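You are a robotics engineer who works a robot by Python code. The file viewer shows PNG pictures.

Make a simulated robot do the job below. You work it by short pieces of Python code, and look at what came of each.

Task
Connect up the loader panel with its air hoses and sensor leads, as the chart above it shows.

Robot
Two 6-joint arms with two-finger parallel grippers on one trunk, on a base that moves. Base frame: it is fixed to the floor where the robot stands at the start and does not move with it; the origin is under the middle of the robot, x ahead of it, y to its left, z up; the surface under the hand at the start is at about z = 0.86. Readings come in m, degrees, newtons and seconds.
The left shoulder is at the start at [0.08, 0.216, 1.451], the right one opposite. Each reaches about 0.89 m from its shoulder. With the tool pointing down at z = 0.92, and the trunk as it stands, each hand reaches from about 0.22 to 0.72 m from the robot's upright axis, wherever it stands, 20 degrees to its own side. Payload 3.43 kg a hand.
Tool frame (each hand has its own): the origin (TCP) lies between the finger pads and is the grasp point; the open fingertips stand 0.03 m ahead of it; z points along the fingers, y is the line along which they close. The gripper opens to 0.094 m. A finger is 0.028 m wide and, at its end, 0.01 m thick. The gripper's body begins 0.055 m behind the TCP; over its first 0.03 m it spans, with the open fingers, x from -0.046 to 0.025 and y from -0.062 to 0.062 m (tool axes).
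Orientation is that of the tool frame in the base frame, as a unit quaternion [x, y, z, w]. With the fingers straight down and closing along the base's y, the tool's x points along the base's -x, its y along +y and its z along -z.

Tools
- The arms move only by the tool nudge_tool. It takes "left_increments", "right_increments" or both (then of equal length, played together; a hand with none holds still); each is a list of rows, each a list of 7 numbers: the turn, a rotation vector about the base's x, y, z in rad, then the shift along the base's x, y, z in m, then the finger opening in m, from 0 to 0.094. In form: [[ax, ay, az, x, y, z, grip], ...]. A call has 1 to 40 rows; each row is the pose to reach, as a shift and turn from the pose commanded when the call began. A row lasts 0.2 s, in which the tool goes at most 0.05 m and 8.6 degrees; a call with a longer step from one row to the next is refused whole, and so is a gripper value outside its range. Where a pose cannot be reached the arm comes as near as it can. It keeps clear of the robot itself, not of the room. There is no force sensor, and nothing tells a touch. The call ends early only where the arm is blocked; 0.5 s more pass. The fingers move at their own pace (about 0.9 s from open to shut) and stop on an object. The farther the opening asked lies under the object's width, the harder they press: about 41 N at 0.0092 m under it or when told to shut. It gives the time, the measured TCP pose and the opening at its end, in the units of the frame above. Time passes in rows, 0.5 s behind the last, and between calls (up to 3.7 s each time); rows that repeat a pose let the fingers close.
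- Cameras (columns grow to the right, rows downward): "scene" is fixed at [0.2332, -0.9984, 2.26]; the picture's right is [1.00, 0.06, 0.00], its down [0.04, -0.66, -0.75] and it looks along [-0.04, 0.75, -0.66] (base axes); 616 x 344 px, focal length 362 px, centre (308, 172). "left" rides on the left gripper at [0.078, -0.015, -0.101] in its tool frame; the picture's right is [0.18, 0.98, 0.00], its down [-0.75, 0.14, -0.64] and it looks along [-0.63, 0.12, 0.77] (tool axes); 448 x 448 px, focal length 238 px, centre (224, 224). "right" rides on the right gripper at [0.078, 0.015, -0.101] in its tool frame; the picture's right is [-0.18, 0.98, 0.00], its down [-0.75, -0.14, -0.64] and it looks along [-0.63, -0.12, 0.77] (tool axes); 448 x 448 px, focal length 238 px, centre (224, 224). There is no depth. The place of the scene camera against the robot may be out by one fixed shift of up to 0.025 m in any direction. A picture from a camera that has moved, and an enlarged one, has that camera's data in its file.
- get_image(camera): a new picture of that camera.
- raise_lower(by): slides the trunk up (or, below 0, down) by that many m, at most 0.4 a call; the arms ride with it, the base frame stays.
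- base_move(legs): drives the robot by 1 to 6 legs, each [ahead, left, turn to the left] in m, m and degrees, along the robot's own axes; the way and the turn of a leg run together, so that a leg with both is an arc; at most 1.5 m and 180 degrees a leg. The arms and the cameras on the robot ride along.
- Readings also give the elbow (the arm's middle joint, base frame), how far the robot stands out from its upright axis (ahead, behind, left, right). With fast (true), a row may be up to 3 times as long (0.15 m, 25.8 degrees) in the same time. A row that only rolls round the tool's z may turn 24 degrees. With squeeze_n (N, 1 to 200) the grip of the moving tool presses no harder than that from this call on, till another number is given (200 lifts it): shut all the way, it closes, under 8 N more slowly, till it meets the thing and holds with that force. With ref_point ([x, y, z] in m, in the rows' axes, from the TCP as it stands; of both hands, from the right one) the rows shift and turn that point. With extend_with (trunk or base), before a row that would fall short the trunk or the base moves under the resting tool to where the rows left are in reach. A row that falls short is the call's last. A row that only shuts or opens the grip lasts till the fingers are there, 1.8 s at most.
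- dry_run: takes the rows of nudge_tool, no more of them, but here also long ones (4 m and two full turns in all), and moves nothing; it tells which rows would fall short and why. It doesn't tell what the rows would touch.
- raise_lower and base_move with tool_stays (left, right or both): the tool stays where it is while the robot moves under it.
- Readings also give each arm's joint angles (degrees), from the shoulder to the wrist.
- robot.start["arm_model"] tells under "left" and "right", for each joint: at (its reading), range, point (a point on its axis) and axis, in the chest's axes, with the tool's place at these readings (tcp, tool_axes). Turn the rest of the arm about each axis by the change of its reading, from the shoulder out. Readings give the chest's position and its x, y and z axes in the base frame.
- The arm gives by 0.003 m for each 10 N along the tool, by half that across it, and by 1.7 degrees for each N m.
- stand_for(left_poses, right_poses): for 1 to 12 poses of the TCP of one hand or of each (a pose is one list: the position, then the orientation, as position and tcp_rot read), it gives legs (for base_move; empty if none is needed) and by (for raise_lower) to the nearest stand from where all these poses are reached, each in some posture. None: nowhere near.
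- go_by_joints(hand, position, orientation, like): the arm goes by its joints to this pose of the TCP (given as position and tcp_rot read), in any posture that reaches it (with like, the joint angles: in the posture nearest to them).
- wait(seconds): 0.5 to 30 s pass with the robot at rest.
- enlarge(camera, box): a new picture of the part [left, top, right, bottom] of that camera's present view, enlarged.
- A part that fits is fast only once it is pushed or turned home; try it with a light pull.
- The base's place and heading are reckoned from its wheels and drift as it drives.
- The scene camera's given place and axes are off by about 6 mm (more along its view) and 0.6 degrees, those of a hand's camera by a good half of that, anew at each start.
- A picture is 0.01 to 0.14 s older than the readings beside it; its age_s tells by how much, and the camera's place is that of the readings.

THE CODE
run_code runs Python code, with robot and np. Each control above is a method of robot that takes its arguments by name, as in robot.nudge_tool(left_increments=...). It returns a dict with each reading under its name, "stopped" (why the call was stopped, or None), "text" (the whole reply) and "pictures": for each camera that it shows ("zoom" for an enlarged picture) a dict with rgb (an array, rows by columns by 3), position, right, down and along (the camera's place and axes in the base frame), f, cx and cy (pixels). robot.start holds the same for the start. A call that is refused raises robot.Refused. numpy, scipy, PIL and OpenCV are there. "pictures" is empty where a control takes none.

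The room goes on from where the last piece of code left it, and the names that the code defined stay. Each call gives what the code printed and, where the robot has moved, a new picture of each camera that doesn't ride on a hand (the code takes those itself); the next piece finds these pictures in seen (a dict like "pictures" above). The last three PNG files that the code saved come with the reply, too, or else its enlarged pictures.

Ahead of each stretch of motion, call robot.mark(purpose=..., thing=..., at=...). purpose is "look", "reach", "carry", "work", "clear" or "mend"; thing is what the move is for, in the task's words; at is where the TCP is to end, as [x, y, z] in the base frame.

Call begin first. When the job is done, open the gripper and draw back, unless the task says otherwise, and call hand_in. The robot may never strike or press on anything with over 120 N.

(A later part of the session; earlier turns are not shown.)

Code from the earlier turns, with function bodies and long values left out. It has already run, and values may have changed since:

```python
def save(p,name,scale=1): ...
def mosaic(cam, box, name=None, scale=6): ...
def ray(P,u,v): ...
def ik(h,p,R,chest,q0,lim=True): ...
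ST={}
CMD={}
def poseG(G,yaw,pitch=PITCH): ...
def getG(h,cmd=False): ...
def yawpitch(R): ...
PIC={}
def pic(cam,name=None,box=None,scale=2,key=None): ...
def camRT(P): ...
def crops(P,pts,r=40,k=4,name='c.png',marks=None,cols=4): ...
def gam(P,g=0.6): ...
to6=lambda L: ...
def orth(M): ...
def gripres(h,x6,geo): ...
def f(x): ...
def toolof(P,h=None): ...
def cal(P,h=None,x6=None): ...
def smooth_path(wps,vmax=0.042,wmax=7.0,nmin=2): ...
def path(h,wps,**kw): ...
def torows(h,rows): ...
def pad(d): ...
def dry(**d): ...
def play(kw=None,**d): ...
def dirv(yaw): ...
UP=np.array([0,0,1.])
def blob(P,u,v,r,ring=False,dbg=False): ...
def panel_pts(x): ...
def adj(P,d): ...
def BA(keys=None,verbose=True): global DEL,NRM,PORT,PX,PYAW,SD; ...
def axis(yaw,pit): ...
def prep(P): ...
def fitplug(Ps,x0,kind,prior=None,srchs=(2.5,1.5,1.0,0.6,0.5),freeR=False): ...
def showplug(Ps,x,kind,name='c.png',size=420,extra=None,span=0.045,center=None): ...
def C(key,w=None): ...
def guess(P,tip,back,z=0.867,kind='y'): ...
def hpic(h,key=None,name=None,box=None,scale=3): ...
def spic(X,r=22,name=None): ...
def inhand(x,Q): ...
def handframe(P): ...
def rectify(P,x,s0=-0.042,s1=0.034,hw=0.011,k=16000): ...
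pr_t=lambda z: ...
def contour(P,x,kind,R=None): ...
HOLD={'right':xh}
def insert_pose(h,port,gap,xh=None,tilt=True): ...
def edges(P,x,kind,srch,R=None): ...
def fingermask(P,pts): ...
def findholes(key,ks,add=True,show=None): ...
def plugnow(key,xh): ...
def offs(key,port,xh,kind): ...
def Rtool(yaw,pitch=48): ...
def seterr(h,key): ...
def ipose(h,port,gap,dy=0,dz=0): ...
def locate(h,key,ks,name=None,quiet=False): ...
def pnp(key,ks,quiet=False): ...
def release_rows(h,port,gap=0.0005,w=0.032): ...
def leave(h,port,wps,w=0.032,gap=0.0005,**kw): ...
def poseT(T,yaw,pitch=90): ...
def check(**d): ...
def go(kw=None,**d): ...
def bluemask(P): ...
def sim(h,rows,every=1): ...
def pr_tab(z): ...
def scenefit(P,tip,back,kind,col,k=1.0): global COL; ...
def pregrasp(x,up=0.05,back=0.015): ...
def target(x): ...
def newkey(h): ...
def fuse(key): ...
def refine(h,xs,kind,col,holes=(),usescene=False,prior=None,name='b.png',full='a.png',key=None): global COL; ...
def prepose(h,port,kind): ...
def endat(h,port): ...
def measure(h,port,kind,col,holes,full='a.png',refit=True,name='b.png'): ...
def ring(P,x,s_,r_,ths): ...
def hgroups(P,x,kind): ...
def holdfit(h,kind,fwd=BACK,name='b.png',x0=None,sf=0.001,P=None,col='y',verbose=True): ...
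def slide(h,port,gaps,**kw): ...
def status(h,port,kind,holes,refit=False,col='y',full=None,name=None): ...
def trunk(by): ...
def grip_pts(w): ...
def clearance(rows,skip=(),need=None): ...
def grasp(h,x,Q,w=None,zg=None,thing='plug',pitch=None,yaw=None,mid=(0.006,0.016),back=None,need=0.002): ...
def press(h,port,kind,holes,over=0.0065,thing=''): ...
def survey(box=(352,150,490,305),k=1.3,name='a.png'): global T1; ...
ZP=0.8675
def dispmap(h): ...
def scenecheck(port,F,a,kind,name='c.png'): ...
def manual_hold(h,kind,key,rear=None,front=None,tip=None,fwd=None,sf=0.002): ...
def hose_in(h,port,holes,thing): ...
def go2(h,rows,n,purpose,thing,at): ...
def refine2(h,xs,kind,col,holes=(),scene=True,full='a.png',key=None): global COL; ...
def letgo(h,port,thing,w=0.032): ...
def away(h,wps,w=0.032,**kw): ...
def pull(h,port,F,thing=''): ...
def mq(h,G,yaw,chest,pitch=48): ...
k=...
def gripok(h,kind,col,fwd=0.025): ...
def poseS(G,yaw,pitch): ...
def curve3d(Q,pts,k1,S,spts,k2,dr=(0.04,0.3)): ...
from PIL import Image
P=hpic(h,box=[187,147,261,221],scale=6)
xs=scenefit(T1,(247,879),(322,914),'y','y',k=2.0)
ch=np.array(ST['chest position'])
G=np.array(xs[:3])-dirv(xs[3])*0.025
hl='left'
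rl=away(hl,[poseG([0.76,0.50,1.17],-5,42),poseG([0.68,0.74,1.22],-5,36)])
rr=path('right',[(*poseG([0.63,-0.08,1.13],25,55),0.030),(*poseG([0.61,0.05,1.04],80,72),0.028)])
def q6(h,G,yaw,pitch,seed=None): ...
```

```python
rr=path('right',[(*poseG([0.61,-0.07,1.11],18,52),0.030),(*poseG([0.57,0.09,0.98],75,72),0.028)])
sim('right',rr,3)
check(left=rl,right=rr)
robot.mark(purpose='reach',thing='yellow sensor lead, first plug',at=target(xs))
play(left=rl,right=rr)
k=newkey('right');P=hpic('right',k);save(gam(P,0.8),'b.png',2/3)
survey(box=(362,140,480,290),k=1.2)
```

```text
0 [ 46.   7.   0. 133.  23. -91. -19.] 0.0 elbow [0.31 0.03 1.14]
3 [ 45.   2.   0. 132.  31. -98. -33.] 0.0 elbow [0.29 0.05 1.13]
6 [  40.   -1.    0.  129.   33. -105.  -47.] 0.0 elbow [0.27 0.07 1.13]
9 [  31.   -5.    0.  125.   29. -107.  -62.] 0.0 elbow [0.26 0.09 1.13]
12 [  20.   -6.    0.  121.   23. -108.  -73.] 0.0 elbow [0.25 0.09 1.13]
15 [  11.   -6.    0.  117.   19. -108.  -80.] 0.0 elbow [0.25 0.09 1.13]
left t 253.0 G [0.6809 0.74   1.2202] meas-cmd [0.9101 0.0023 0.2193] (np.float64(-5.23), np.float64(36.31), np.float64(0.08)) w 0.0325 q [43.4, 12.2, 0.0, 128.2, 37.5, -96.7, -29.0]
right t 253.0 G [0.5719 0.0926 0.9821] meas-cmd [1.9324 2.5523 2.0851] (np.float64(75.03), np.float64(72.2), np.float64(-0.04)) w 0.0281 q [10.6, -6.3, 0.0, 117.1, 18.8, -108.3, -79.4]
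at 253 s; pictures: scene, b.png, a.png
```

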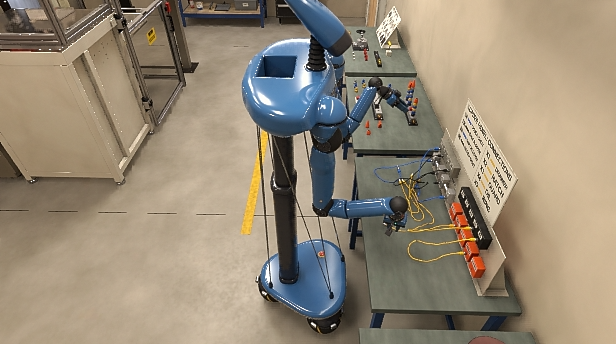

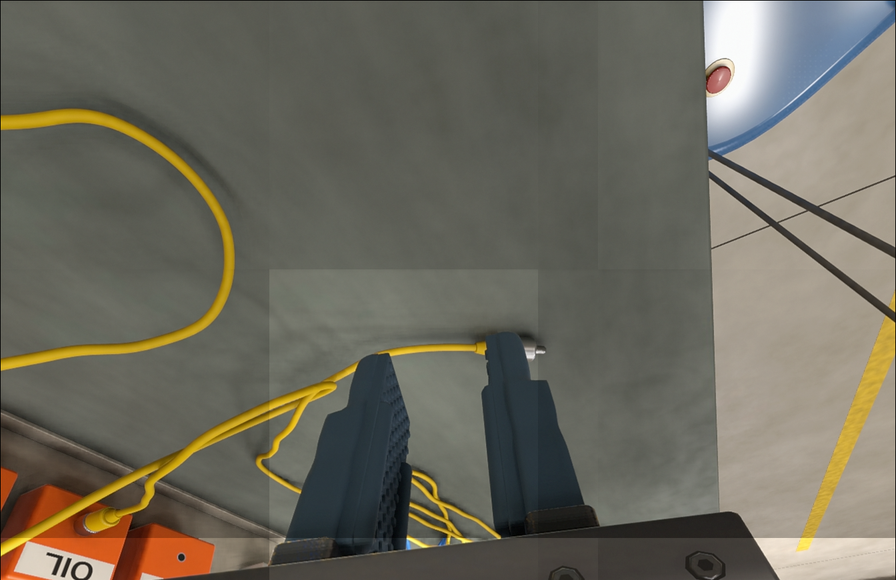

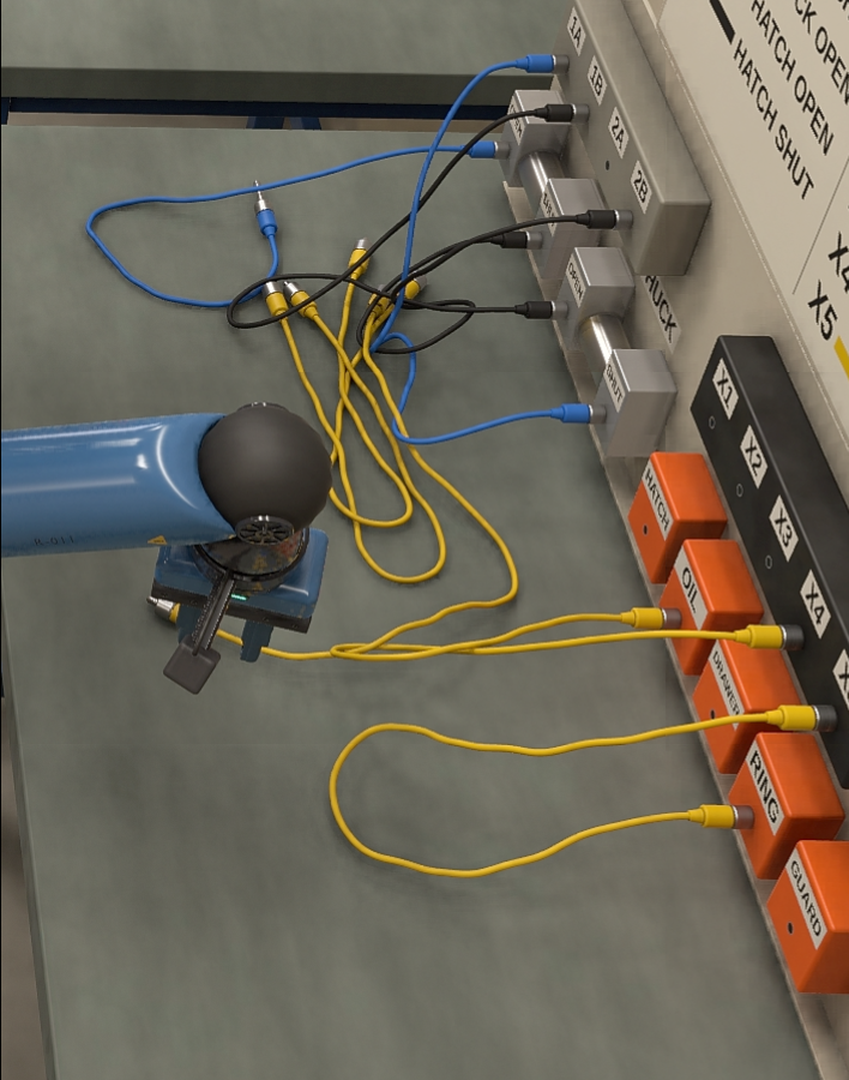

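```python
Z1=C(mosaic('scene',[395,218,455,240],None,scale=6));save(gam(Z1,0.8),'a.png',3.2)
Z2=hpic('right',box=[40,160,200,280],scale=6);save(gam(Z2,0.8),'b.png',1.2)
```

```text
at 253 s; pictures: a.png, b.png
```

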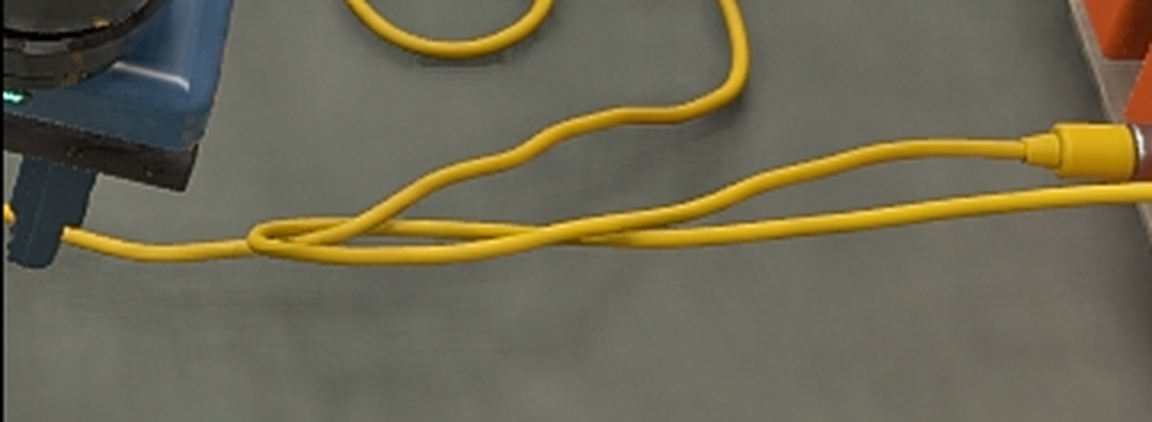

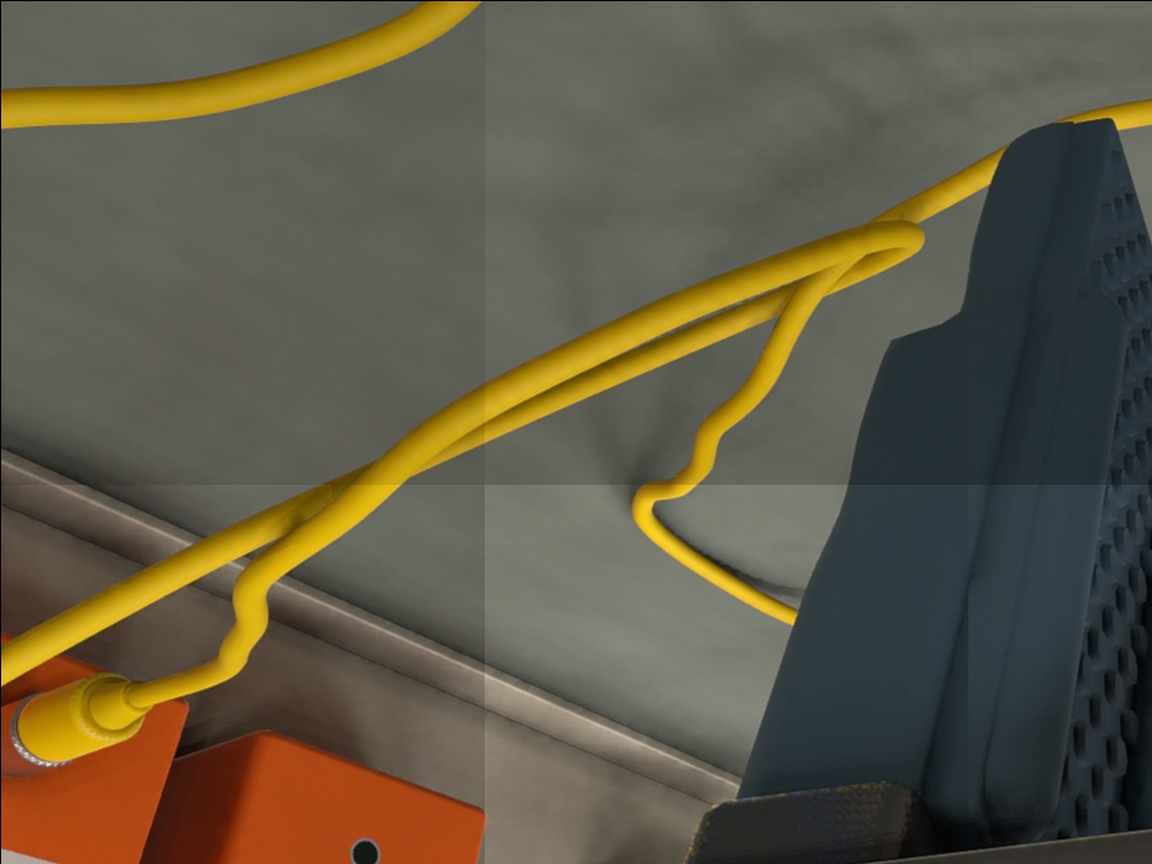

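```python
k2=newkey('right');PIC[k2]=Z2;Q2=C(Z2)
def tri2(A,ua,B,ub):
    o1,d1=ray(A,*ua);o2,d2=ray(B,*ub);M=np.stack([d1,-d2],1);t=np.linalg.lstsq(M,o2-o1,rcond=None)[0];p1=o1+t[0]*d1;p2=o2+t[1]*d2;return ((p1+p2)/2).round(4),round(np.linalg.norm(p1-p2),4)
print('tip',tri2(Q2,np.array([915,238])/1.2,Z1,np.array([256,240])/3.2))
oil=[(1020,150),(930,148),(850,160),(760,185),(690,212),(600,228),(520,243),(430,255),(340,256),(280,250),(256,240)]
for X,e in curve3d(Q2,[(230,665),(252,590),(350,500),(450,415),(600,338),(750,278),(880,232)],1/1.2,Z1,oil,3.2,dr=(0.1,0.4)): print('oil',X.round(3),round(e,1))
x4=[(1150,193),(1000,205),(850,222),(700,238),(600,238),(480,232),(380,225),(290,226),(256,240)]
for X,e in curve3d(Q2,[(20,655),(200,555),(330,492),(520,412),(650,355),(770,305),(870,268)],1/1.2,Z1,x4,3.2,dr=(0.1,0.4)): print('x4',X.round(3),round(e,1))
y2=[(70,235),(150,253),(240,247),(340,232),(400,200),(450,172),(520,155),(560,132),(620,115),(680,112),(735,85),(738,40)]
for X,e in curve3d(Q2,[(1140,110),(980,170),(900,212),(810,290),(770,370),(712,430),(690,480),(645,505)],1/1.2,Z1,y2,3.2,dr=(0.1,0.45)): print('y2',X.round(3),round(e,1))
```

```text
tip (array([0.6727, 0.1669, 0.8948]), np.float64(0.0041))
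oil [0.837 0.181 0.927] 3.4
oil [0.778 0.144 0.944] 0.1
oil [0.754 0.14  0.936] 0.1
oil [0.658 0.085 0.985] 0.1
oil [0.726 0.156 0.905] 0.0
oil [0.664 0.127 0.937] 0.1
oil [0.67  0.157 0.904] 0.7
x4 [0.808 0.131 0.953] 0.0
x4 [0.801 0.148 0.929] 0.0
x4 [0.728 0.121 0.953] 0.1
x4 [0.712 0.134 0.937] 0.0
x4 [0.706 0.15  0.92 ] 0.0
x4 [0.666 0.133 0.936] 0.1
x4 [0.681 0.168 0.899] 2.5
y2 [0.634 0.176 0.878] 0.1
y2 [0.703 0.226 0.822] 0.0
y2 [0.682 0.176 0.881] 0.1
y2 [0.607 0.078 0.994] 0.0
y2 [0.729 0.198 0.885] 0.1
y2 [0.755 0.211 0.882] 0.1
y2 [0.781 0.232 0.875] 3.0
y2 [0.817 0.254 0.859] 0.1
at 253 s; pictures: none, as the robot has not moved
```

```python
h='right'
Gp=G-dirv(xs[3])*0.008;Gp[2]=0.897
rr=path(h,[(*poseG([0.584,0.19,0.945],125,76),0.028),(*poseG(Gp,xs[3]-1,57),0.028)],vmax=0.03)
sim(h,rr,2)
go(right=rr)
x,Q=refine2(h,xs,'y','y',scene=False)
Image.fromarray(robot.get_image(camera='right')['pictures']['right']['rgb']).resize((672,672)).save('c.png')
```

```text
0 [   9.   -6.    0.  116.   19. -108.  -81.] 0.0 elbow [0.25 0.09 1.13]
2 [   2.   -4.    0.  113.   18. -109.  -88.] 0.0 elbow [0.26 0.09 1.13]
4 [  -4.   -2.    0.  109.   16. -109.  -96.] 0.0 elbow [0.28 0.09 1.13]
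6 [  -8.    1.    0.  105.   14. -110. -106.] 0.0 elbow [0.29 0.1  1.13]
8 [  -9.    4.    0.   97.   16. -111. -118.] 0.0 elbow [0.31 0.1  1.13]
10 [  -9.   10.    0.   85.   19. -113. -129.] 0.0 elbow [0.35 0.1  1.14]
12 [  -9.   15.    0.   73.   19. -113. -140.] 0.0 elbow [0.38 0.11 1.15]
13 [  -9.   16.    0.   70.   19. -113. -143.] 0.0 elbow [0.39 0.11 1.15]
right t 256.2 G [0.5937 0.2107 0.9006] meas-cmd [0.6186 2.4083 3.6468] (np.float64(155.01), np.float64(56.88), np.float64(-0.16)) w 0.0281 q [-9.0, 16.3, 0.0, 70.6, 19.7, -113.8, -142.3]
tcp-cam [-0.8 -0.9 -0.8]
R049 hand fit [  0.5626   0.226    0.867  144.8024  -5.7915   0.007 ] moved [-0.3  4.2 -0.5]
at 256 s; pictures: scene, a.png, b.png, c.png
```

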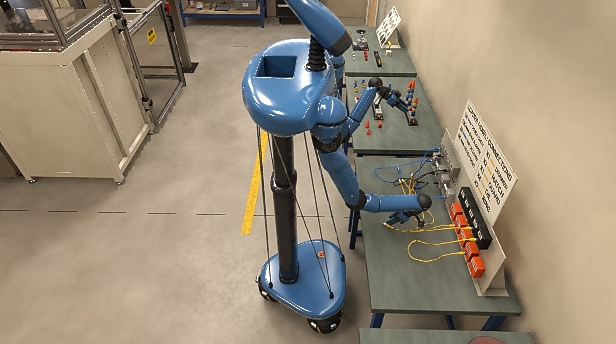

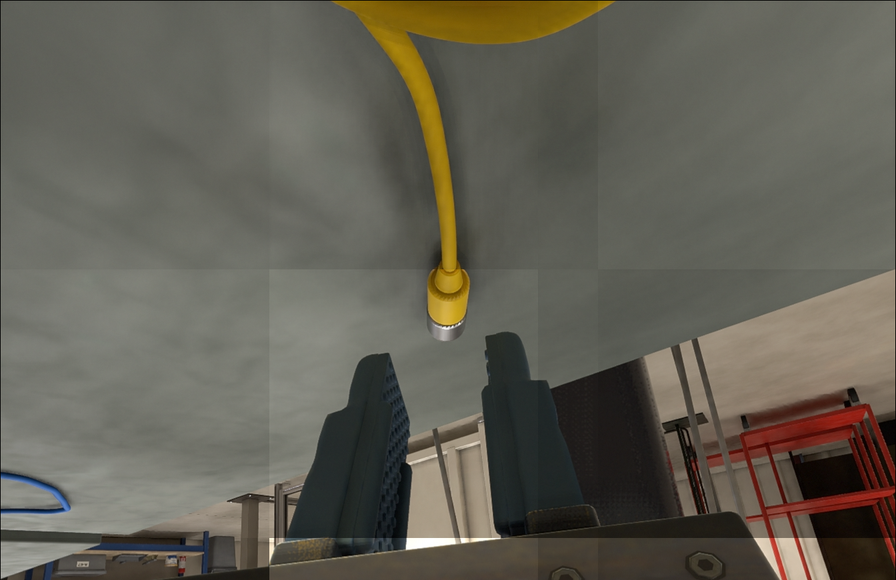

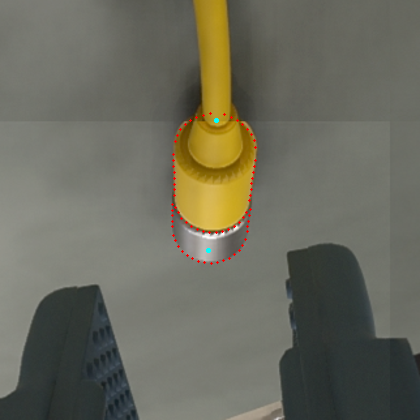

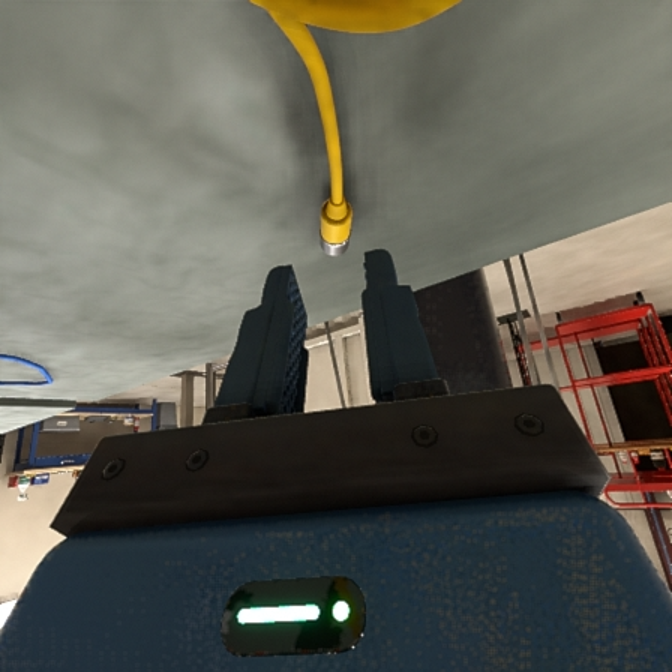

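```python
S_=spic(x[:3],r=12)
pr=lambda z:np.array([(z[2]-ZP)/0.0008,(z[4]+3)/3])
xj=fitplug([Q,S_],x[:5],'y',prior=pr,srchs=(2,1.5,1,0.6));print(xj)
showplug([Q,S_],xj,'y','b.png',span=0.04)
```

```text
[  0.5641   0.225    0.8679 144.7839  -6.4639   0.0069]
at 256 s; pictures: b.png
```

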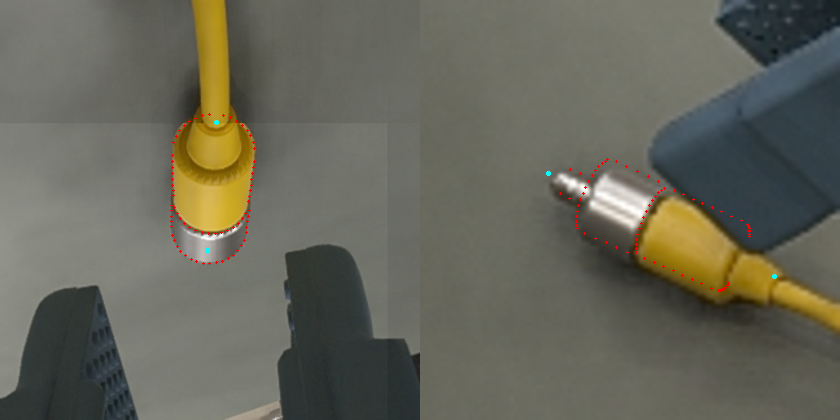

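```python
xg=x.copy();xg[:3]=(x[:3]*2+xj[:3])/3
grasp(h,xg,Q,w=0.028,thing='yellow sensor lead, first plug',back=0.0245,zg=0.8682,yaw=145,pitch=53)
gripok(h,'y','y',fwd=0.0245)
Image.fromarray(robot.get_image(camera='right')['pictures']['right']['rgb']).resize((672,672)).save('c.png')
survey(box=(362,190,470,270),k=1.6)
```

```text
clearance (0.1197, 'OIL', 0, array([ 0.1  , -0.033, -0.125]))
right t 258.0 G [0.5832 0.2101 0.8673] meas-cmd [0.7793 0.4929 1.8958] (np.float64(145.07), np.float64(53.23), np.float64(0.08)) w 0.0135 q [-6.1, 15.7, 0.0, 64.0, 24.3, -107.4, -137.3]
in hand [24.33 -0.11 -2.38] [-0.01 -3.13] score 6.1 of 17
at 258 s; pictures: scene, d.png, c.png, a.png
```

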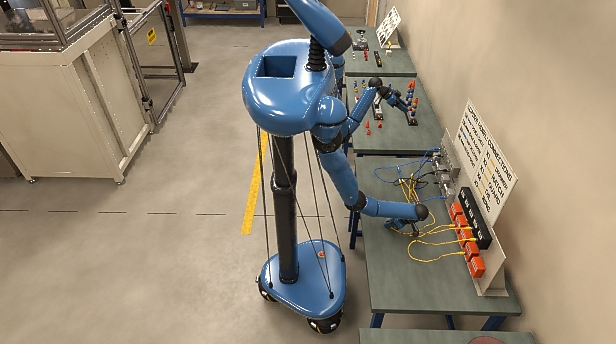

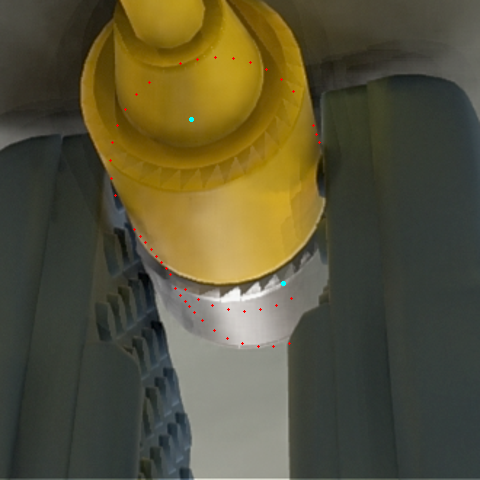

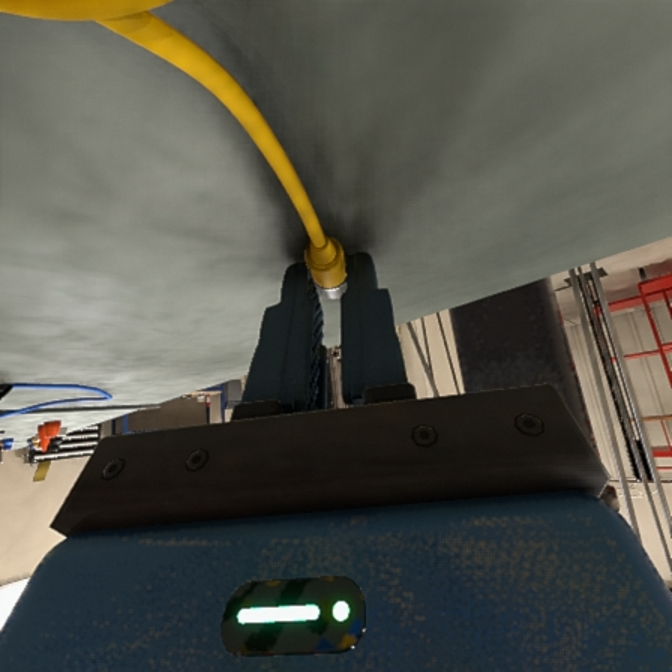

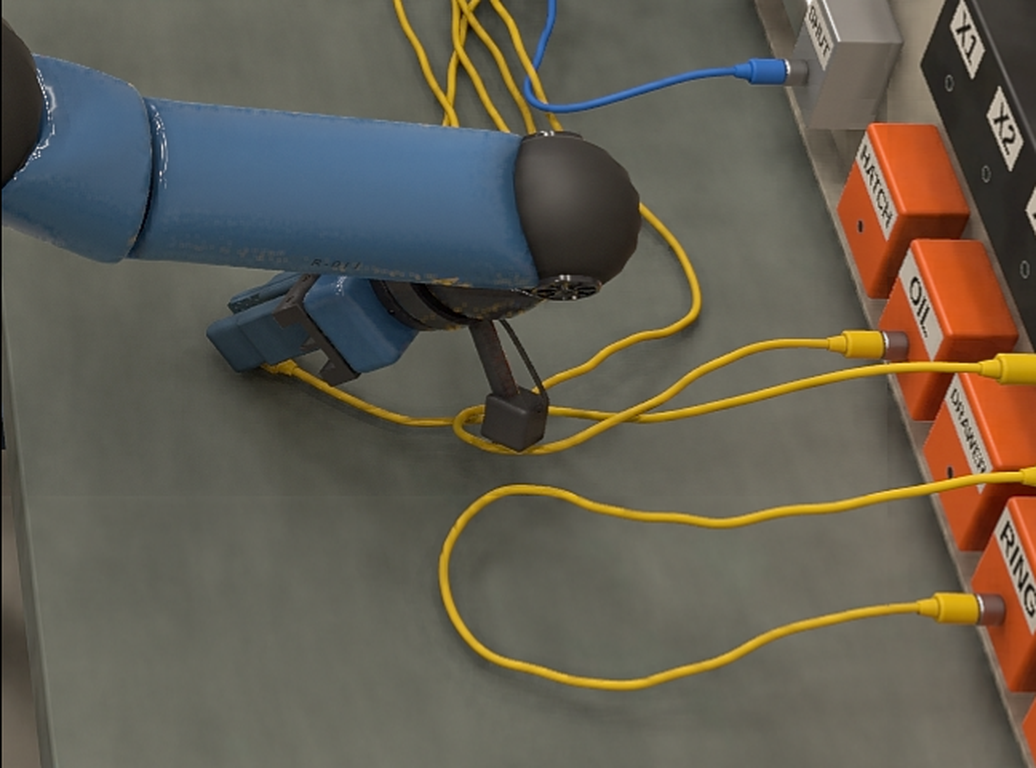

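```python
P=hpic(h,box=[187,135,261,209],scale=6)
for f0,z0,p0 in((0.016,-0.001,0),(0.019,-0.002,0),(0.022,-0.002,4)):
    xh,_=holdfit(h,'y',fwd=f0,sf=0.004,x0=[f0,0,z0,0,p0],P=P,name=None)
Qh=handframe(P)
xh2=fitplug([Qh],[0.018,0,-0.001,0,2],'y',prior=lambda z:np.array([z[1]/0.0005,z[3]/1.0]),srchs=(4,3,2,1.5,1));print(xh2)
showplug([Qh],xh2,'y','b.png',size=600,span=0.02,center=np.array([0.000,0,0.000]))
S_=spic(getG(h),r=12);save(gam(S_,0.7),'c.png',4)
```

```text
in hand [15.44 -0.2   0.45] [-0.76  5.69] score 11.0 of 19
in hand [15.45 -0.14  0.44] [-0.64  5.69] score 10.8 of 19
in hand [15.51 -0.17  0.37] [-0.66  5.56] score 10.3 of 19
[ 0.0109 -0.0001  0.0013 -1.6799  3.9215  0.007 ]
at 258 s; pictures: b.png, c.png
```

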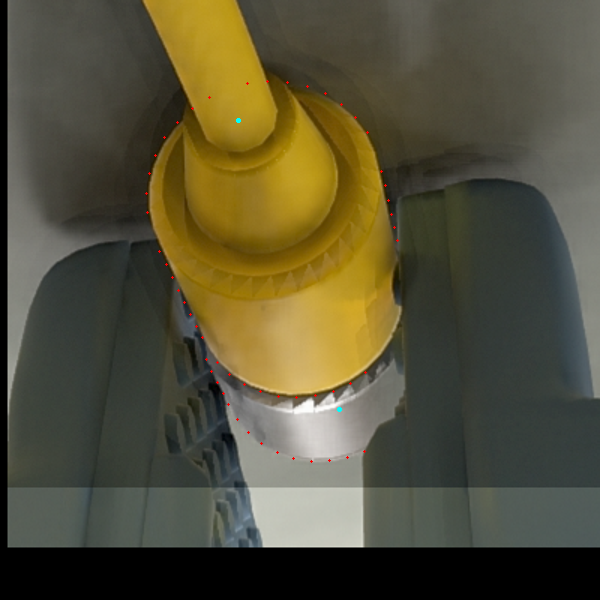

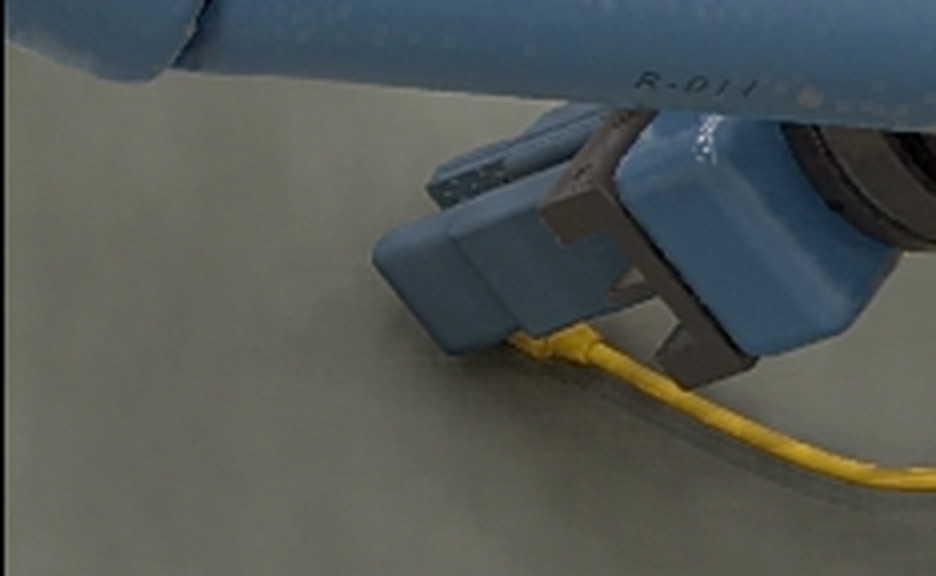

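```python
g=getG(h,True)-dirv(145)*0.011
robot.mark(purpose='mend',thing='regrip yellow plug farther back',at=list(map(float,poseG(g,145,53)[0])))
p0,R0=CMD[h]
go(right=[(p0,R0,0.021),(*poseG(g+dirv(145)*0.005,145,53),0.021),(*poseG(g,145,53),0.021)])
P=hpic(h,box=[187,135,261,209],scale=6);Qh=handframe(P)
xh2=fitplug([Qh],[0.023,0,0.001,0,4],'y',prior=lambda z:np.array([z[1]/0.003,z[3]/5.0]),srchs=(4,3,2,1.5,1));print(xh2)
showplug([Qh],xh2,'y','b.png',size=600,span=0.02,center=np.array([0.000,0,0.000]))
S_=spic(getG(h),r=12);save(gam(S_,0.7),'c.png',4)
```

```text
right t 259.4 G [0.5921 0.205  0.8678] meas-cmd [0.7382 1.7665 2.4133] (np.float64(145.04), np.float64(53.1), np.float64(0.01)) w 0.0204 q [-5.3, 17.3, 0.0, 61.5, 23.8, -107.1, -138.4]
[ 0.0229  0.0001  0.0021 -2.2279  4.5669  0.007 ]
at 259 s; pictures: scene, b.png, c.png
```

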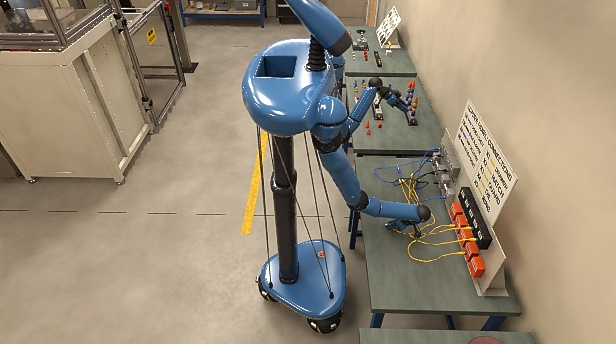

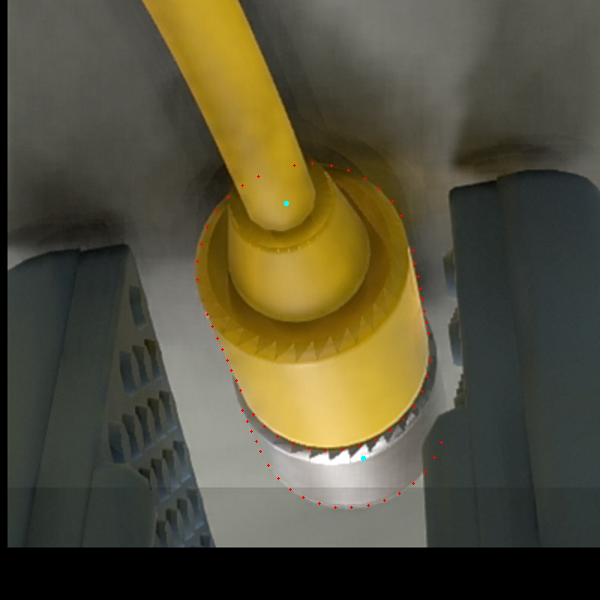

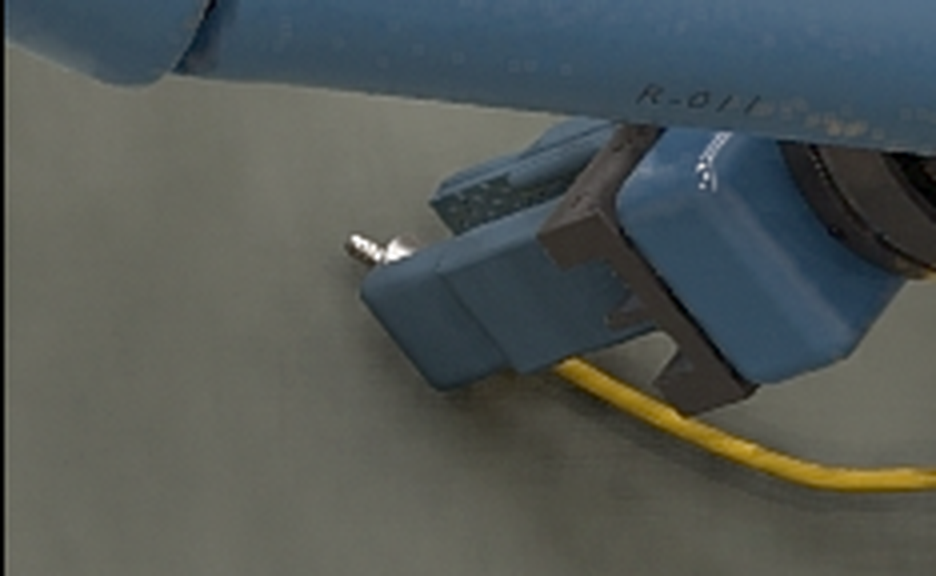

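```python
g=getG(h,True)-dirv(145)*0.0025
tp=poseG(g,144.5,53)
go(right=[(*tp,0.021),(*tp,0.0)])
P=hpic(h,box=[187,135,261,209],scale=6);Qh=handframe(P)
xh2=fitplug([Qh],[0.025,0,0.002,0,4.5],'y',prior=lambda z:np.array([z[1]/0.0005,z[3]/1.0]),srchs=(3,2,1.5,1));print(xh2)
xh,_=holdfit(h,'y',fwd=0.025,sf=0.002,x0=xh2[:5],name='d.png')
showplug([Qh],xh2,'y','b.png',size=600,span=0.02,center=np.array([0.000,0,0.000]))
HOLD[h]=xh
```

```text
right t 260.2 G [0.593  0.2031 0.8676] meas-cmd [-0.4469  1.2267  2.203 ] (np.float64(144.55), np.float64(53.18), np.float64(0.02)) w 0.0122 q [-4.9, 17.5, 0.0, 61.3, 23.9, -107.0, -138.3]
[ 0.0227 -0.0003  0.0017 -0.9593  4.2019  0.007 ]
in hand [24.03 -0.28  1.82] [-0.02  5.76] score 12.0 of 16
at 260 s; pictures: scene, d.png, b.png
```

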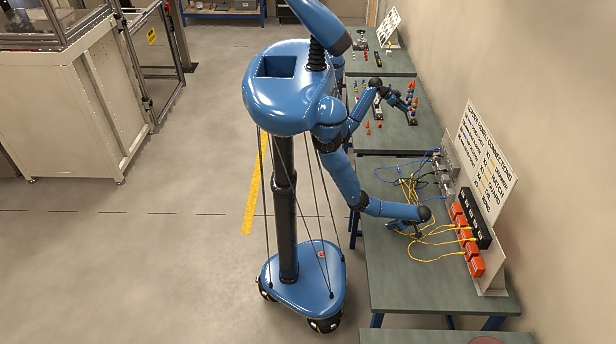

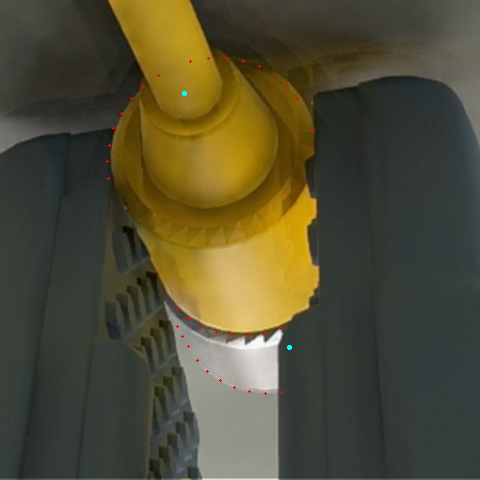

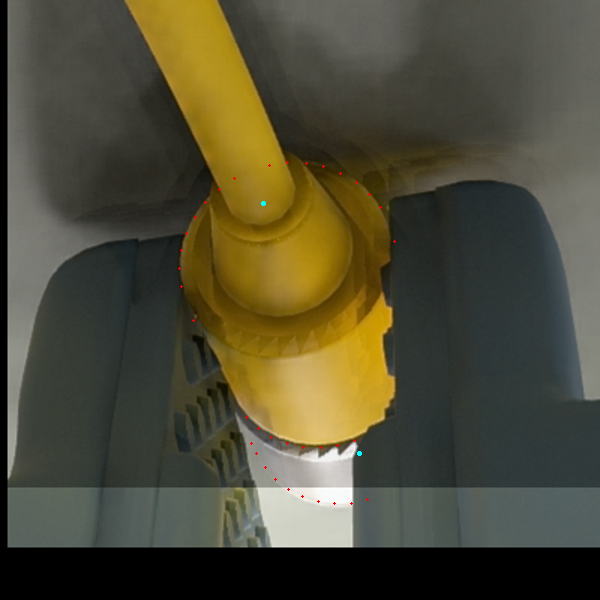

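```python
rows=path(h,[poseG([0.593,0.205,0.905],140,56),poseG([0.60,0.225,0.955],100,54),poseG([0.65,0.24,1.05],45,46),poseG([0.72,0.21,1.20],0,30)],vmax=0.035)
sim(h,rows,3)
robot.mark(purpose='carry',thing='yellow sensor lead to HATCH',at=endat(h,'HATCH'))
go(right=rows)
survey(box=(362,140,480,290),k=1.2)
```

```text
0 [  -5.   16.    0.   67.   25. -109. -135.] 0.0 elbow [0.39 0.1  1.15]
3 [  -3.    9.    0.   85.   31. -111. -115.] 0.0 elbow [0.35 0.09 1.14]
6 [  -2.    4.    0.   95.   36. -104.  -95.] 0.0 elbow [0.31 0.09 1.13]
9 [ -1.  -2.   0. 105.  38. -96. -77.] 0.0 elbow [0.28 0.09 1.13]
12 [ -4.  -6.   0. 114.  35. -85. -57.] 0.0 elbow [0.25 0.09 1.13]
15 [ -9.  -8.   0. 122.  25. -77. -34.] 0.0 elbow [0.24 0.09 1.13]
18 [-15.  -8.   0. 129.   8. -71. -10.] 0.0 elbow [0.24 0.09 1.13]
21 [-22.  -2.   0. 133. -14. -74.  12.] 0.0 elbow [0.27 0.1  1.13]
23 [-24.   1.   0. 133. -21. -77.  17.] 0.0 elbow [0.29 0.11 1.13]
right t 265.5 G [0.7195 0.2104 1.2018] meas-cmd [-0.4702  0.3915  1.8044] (np.float64(-0.1), np.float64(29.84), np.float64(0.06)) w 0.0119 q [-24.2, 1.4, 0.0, 132.9, -21.6, -77.5, 17.8]
at 266 s; pictures: scene, a.png
```

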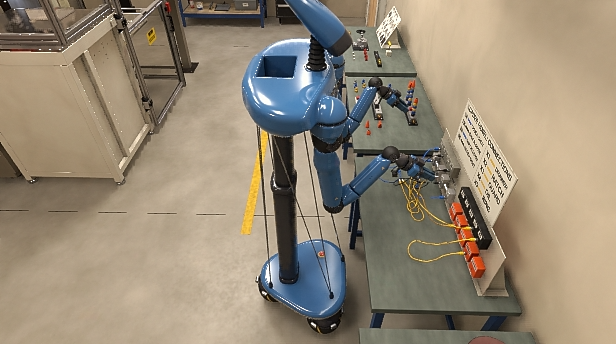

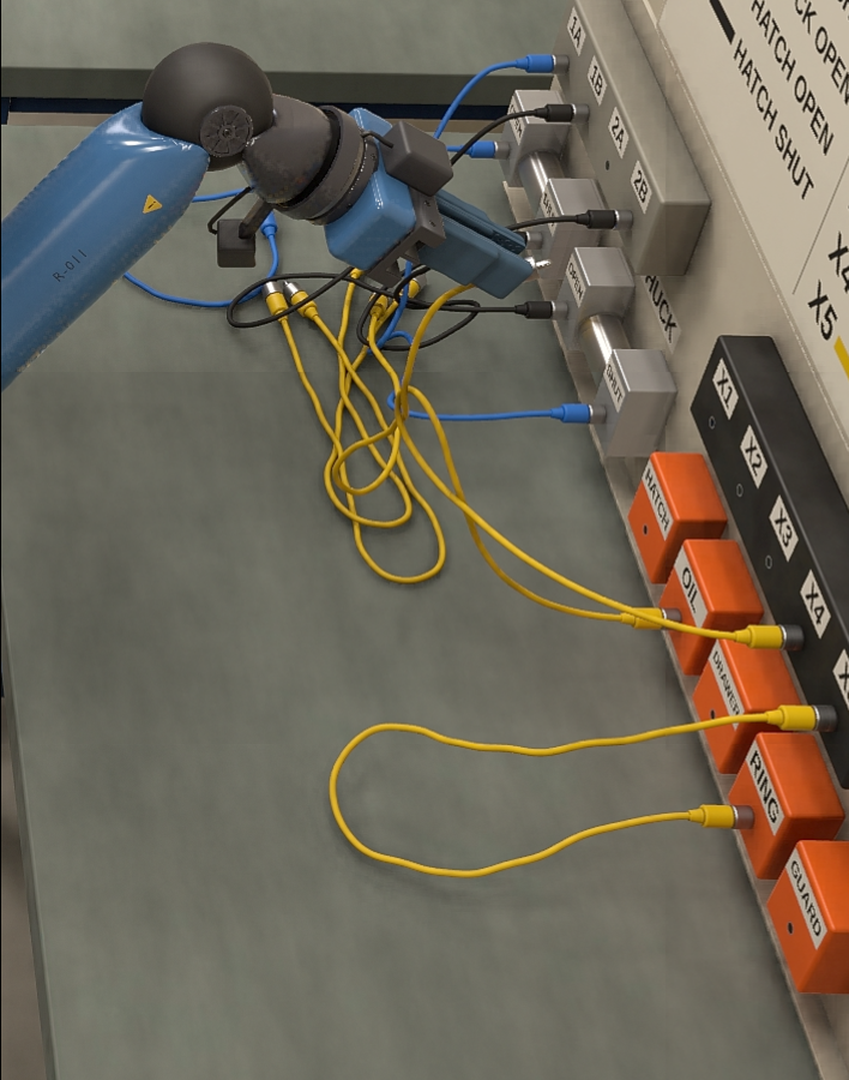

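```python
Z1=C(mosaic('scene',[400,172,445,222],None,scale=6));save(gam(Z1,0.8),'a.png',3.5)
Image.fromarray(robot.get_image(camera='right')['pictures']['right']['rgb']).resize((672,672)).save('c.png')
Image.fromarray(robot.get_image(camera='left')['pictures']['left']['rgb']).resize((672,672)).save('b.png')
```

```text
at 266 s; pictures: a.png, c.png, b.png
```

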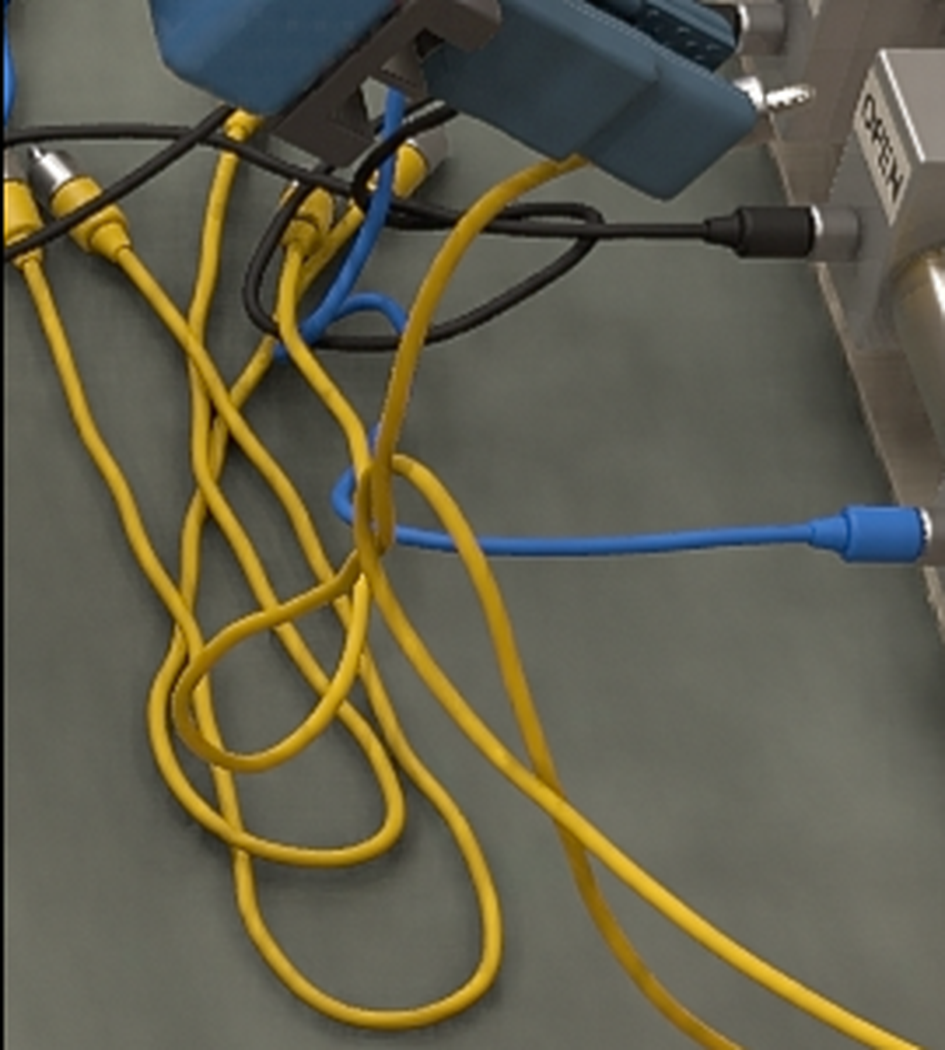

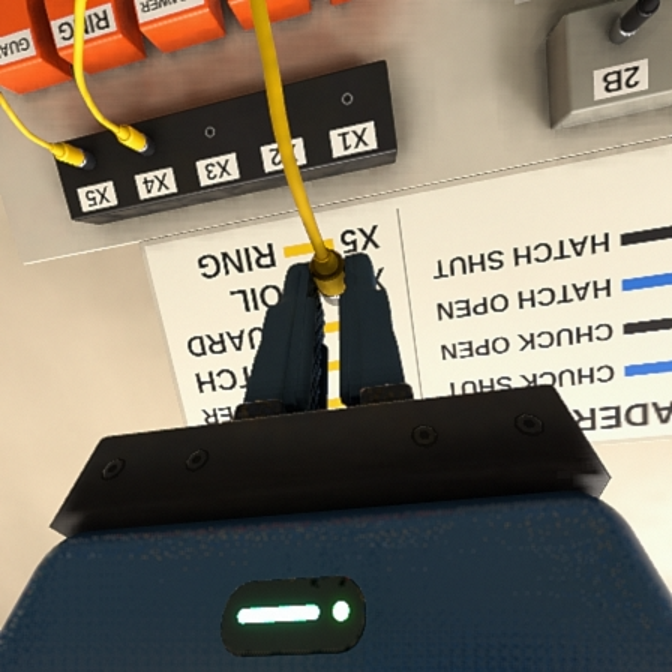

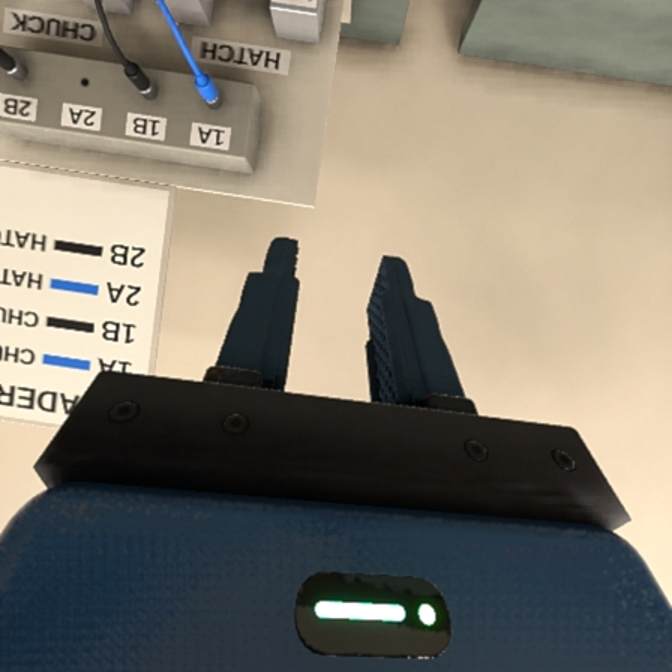

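```python
rows=path(h,[poseG([0.76,0.18,1.32],0,18),poseG([0.78,0.17,1.43],0,8)],vmax=0.035)
sim(h,rows,2)
go(right=rows)
survey(box=(362,110,480,270),k=1.2)
```

```text
0 [-23.   2.   0. 133. -20. -77.  16.] 0.0 elbow [0.3  0.11 1.13]
2 [-19.   8.   0. 136. -18. -78.  12.] 0.0 elbow [0.33 0.12 1.14]
4 [-17.  14.   0. 138. -17. -79.   8.] 0.0 elbow [0.37 0.12 1.15]
6 [-15.  21.   0. 138. -15. -81.   5.] 0.0 elbow [0.41 0.13 1.17]
8 [-15.  25.   0. 139. -15. -82.   4.] 0.0 elbow [0.43 0.14 1.18]
right t 267.8 G [0.7805 0.1723 1.432 ] meas-cmd [0.4555 2.3014 1.9938] (np.float64(0.15), np.float64(8.11), np.float64(0.17)) w 0.0119 q [-15.5, 25.3, 0.0, 138.6, -15.4, -82.5, 4.5]
at 269 s; pictures: scene, a.png
```

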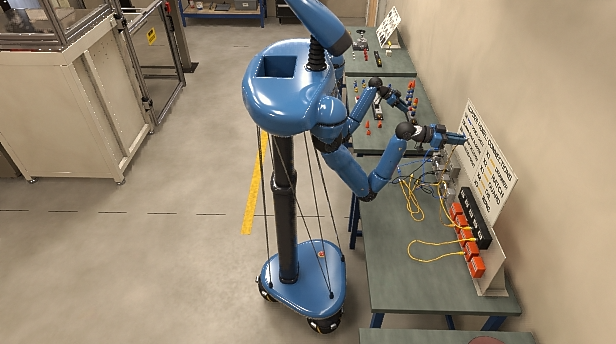

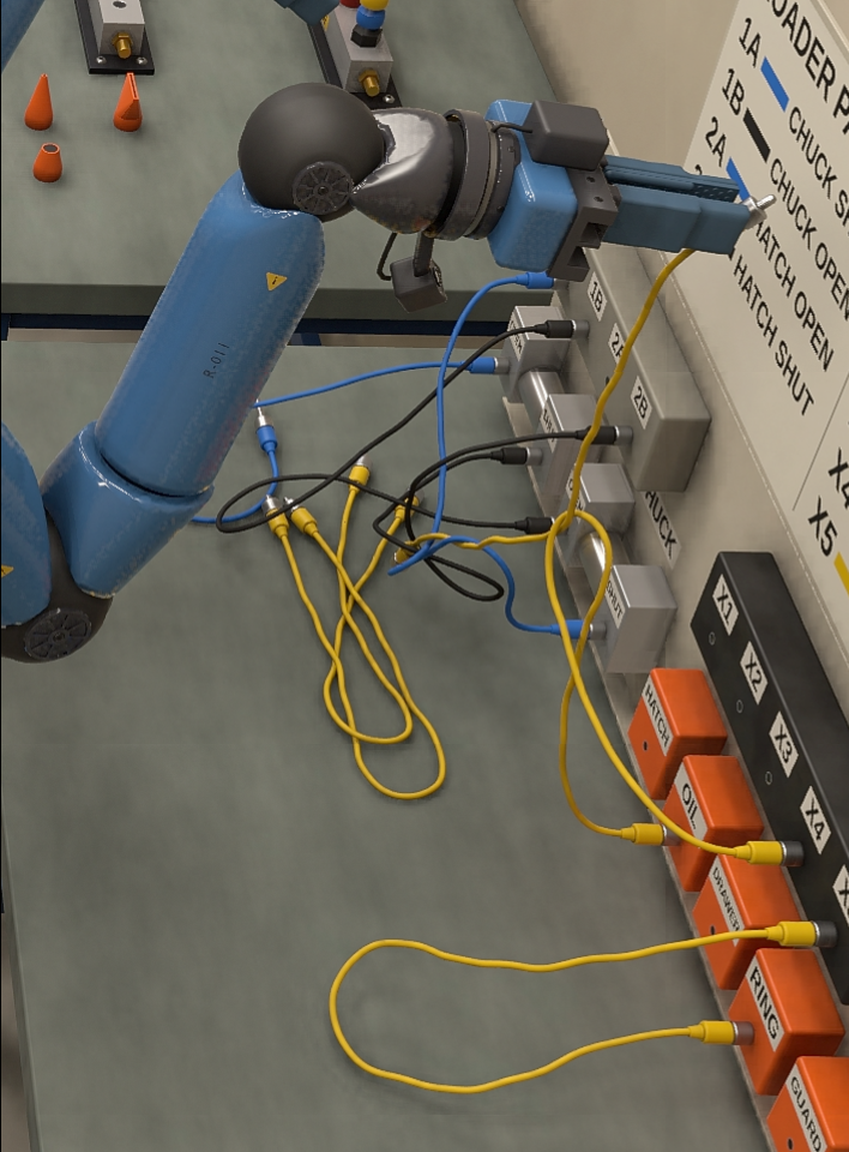

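```python
Z1=C(mosaic('scene',[408,168,458,205],None,scale=6));save(gam(Z1,0.8),'a.png',3.8)
print(ST['right_width'])
```

```text
0.0119
at 269 s; pictures: a.png
```

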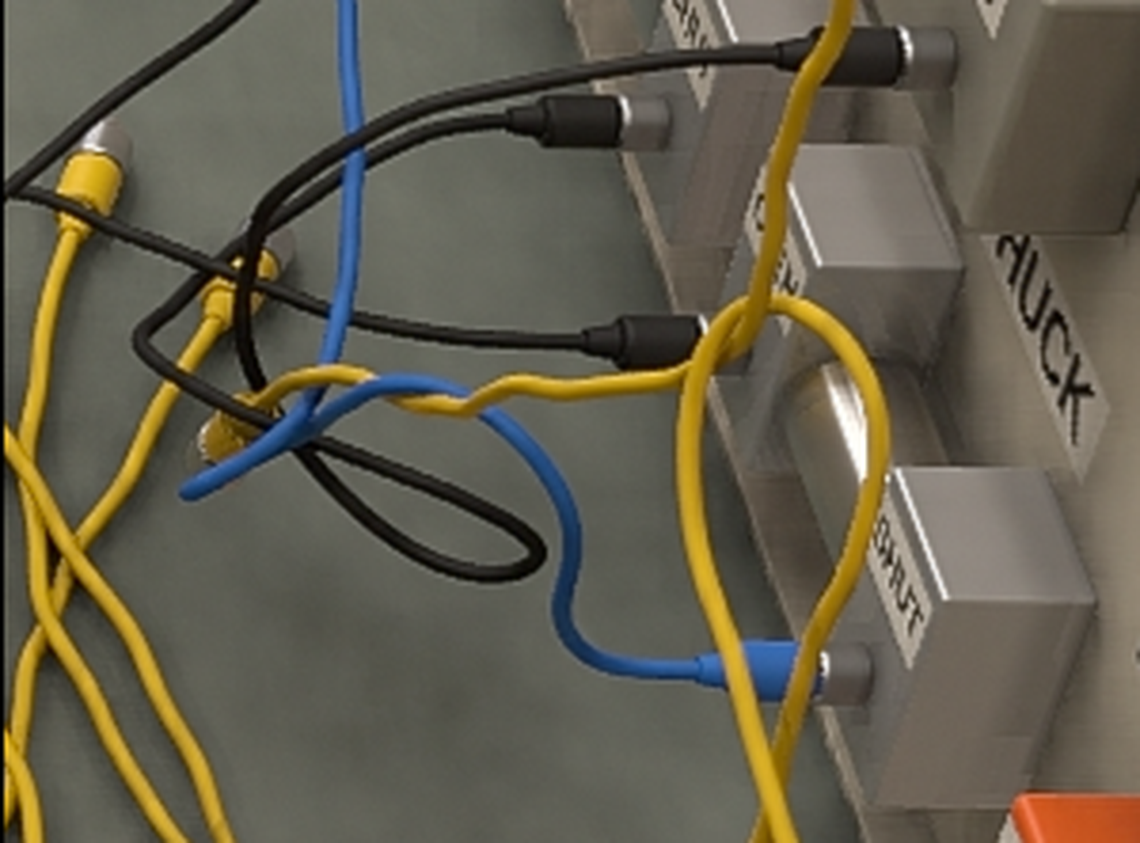

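```python
rows=path(h,[poseG([0.785,0.16,1.53],0,-2),poseG([0.785,0.15,1.62],0,-10)],vmax=0.025)
sim(h,rows,2)
go(right=rows)
survey(box=(372,90,490,260),k=1.15)
```

```text
0 [-15.  26.   0. 139. -15. -82.   4.] 0.0 elbow [0.44 0.14 1.18]
2 [-14.  32.   0. 139. -14. -83.   2.] 0.0 elbow [0.47 0.14 1.2 ]
4 [-13.  38.   0. 138. -13. -83.   1.] 0.0 elbow [0.5  0.14 1.23]
6 [-12.  44.   0. 137. -12. -83.  -0.] 0.0 elbow [0.52 0.15 1.25]
8 [-11.  47.   0. 136. -11. -83.  -1.] 0.0 elbow [0.54 0.15 1.27]
right t 271.0 G [0.7835 0.1525 1.6224] meas-cmd [-1.4536  2.5472  2.382 ] (np.float64(0.09), np.float64(-9.82), np.float64(0.07)) w 0.0119 q [-11.8, 47.8, 0.0, 136.1, -11.8, -84.0, -0.8]
at 273 s; pictures: scene, a.png
```

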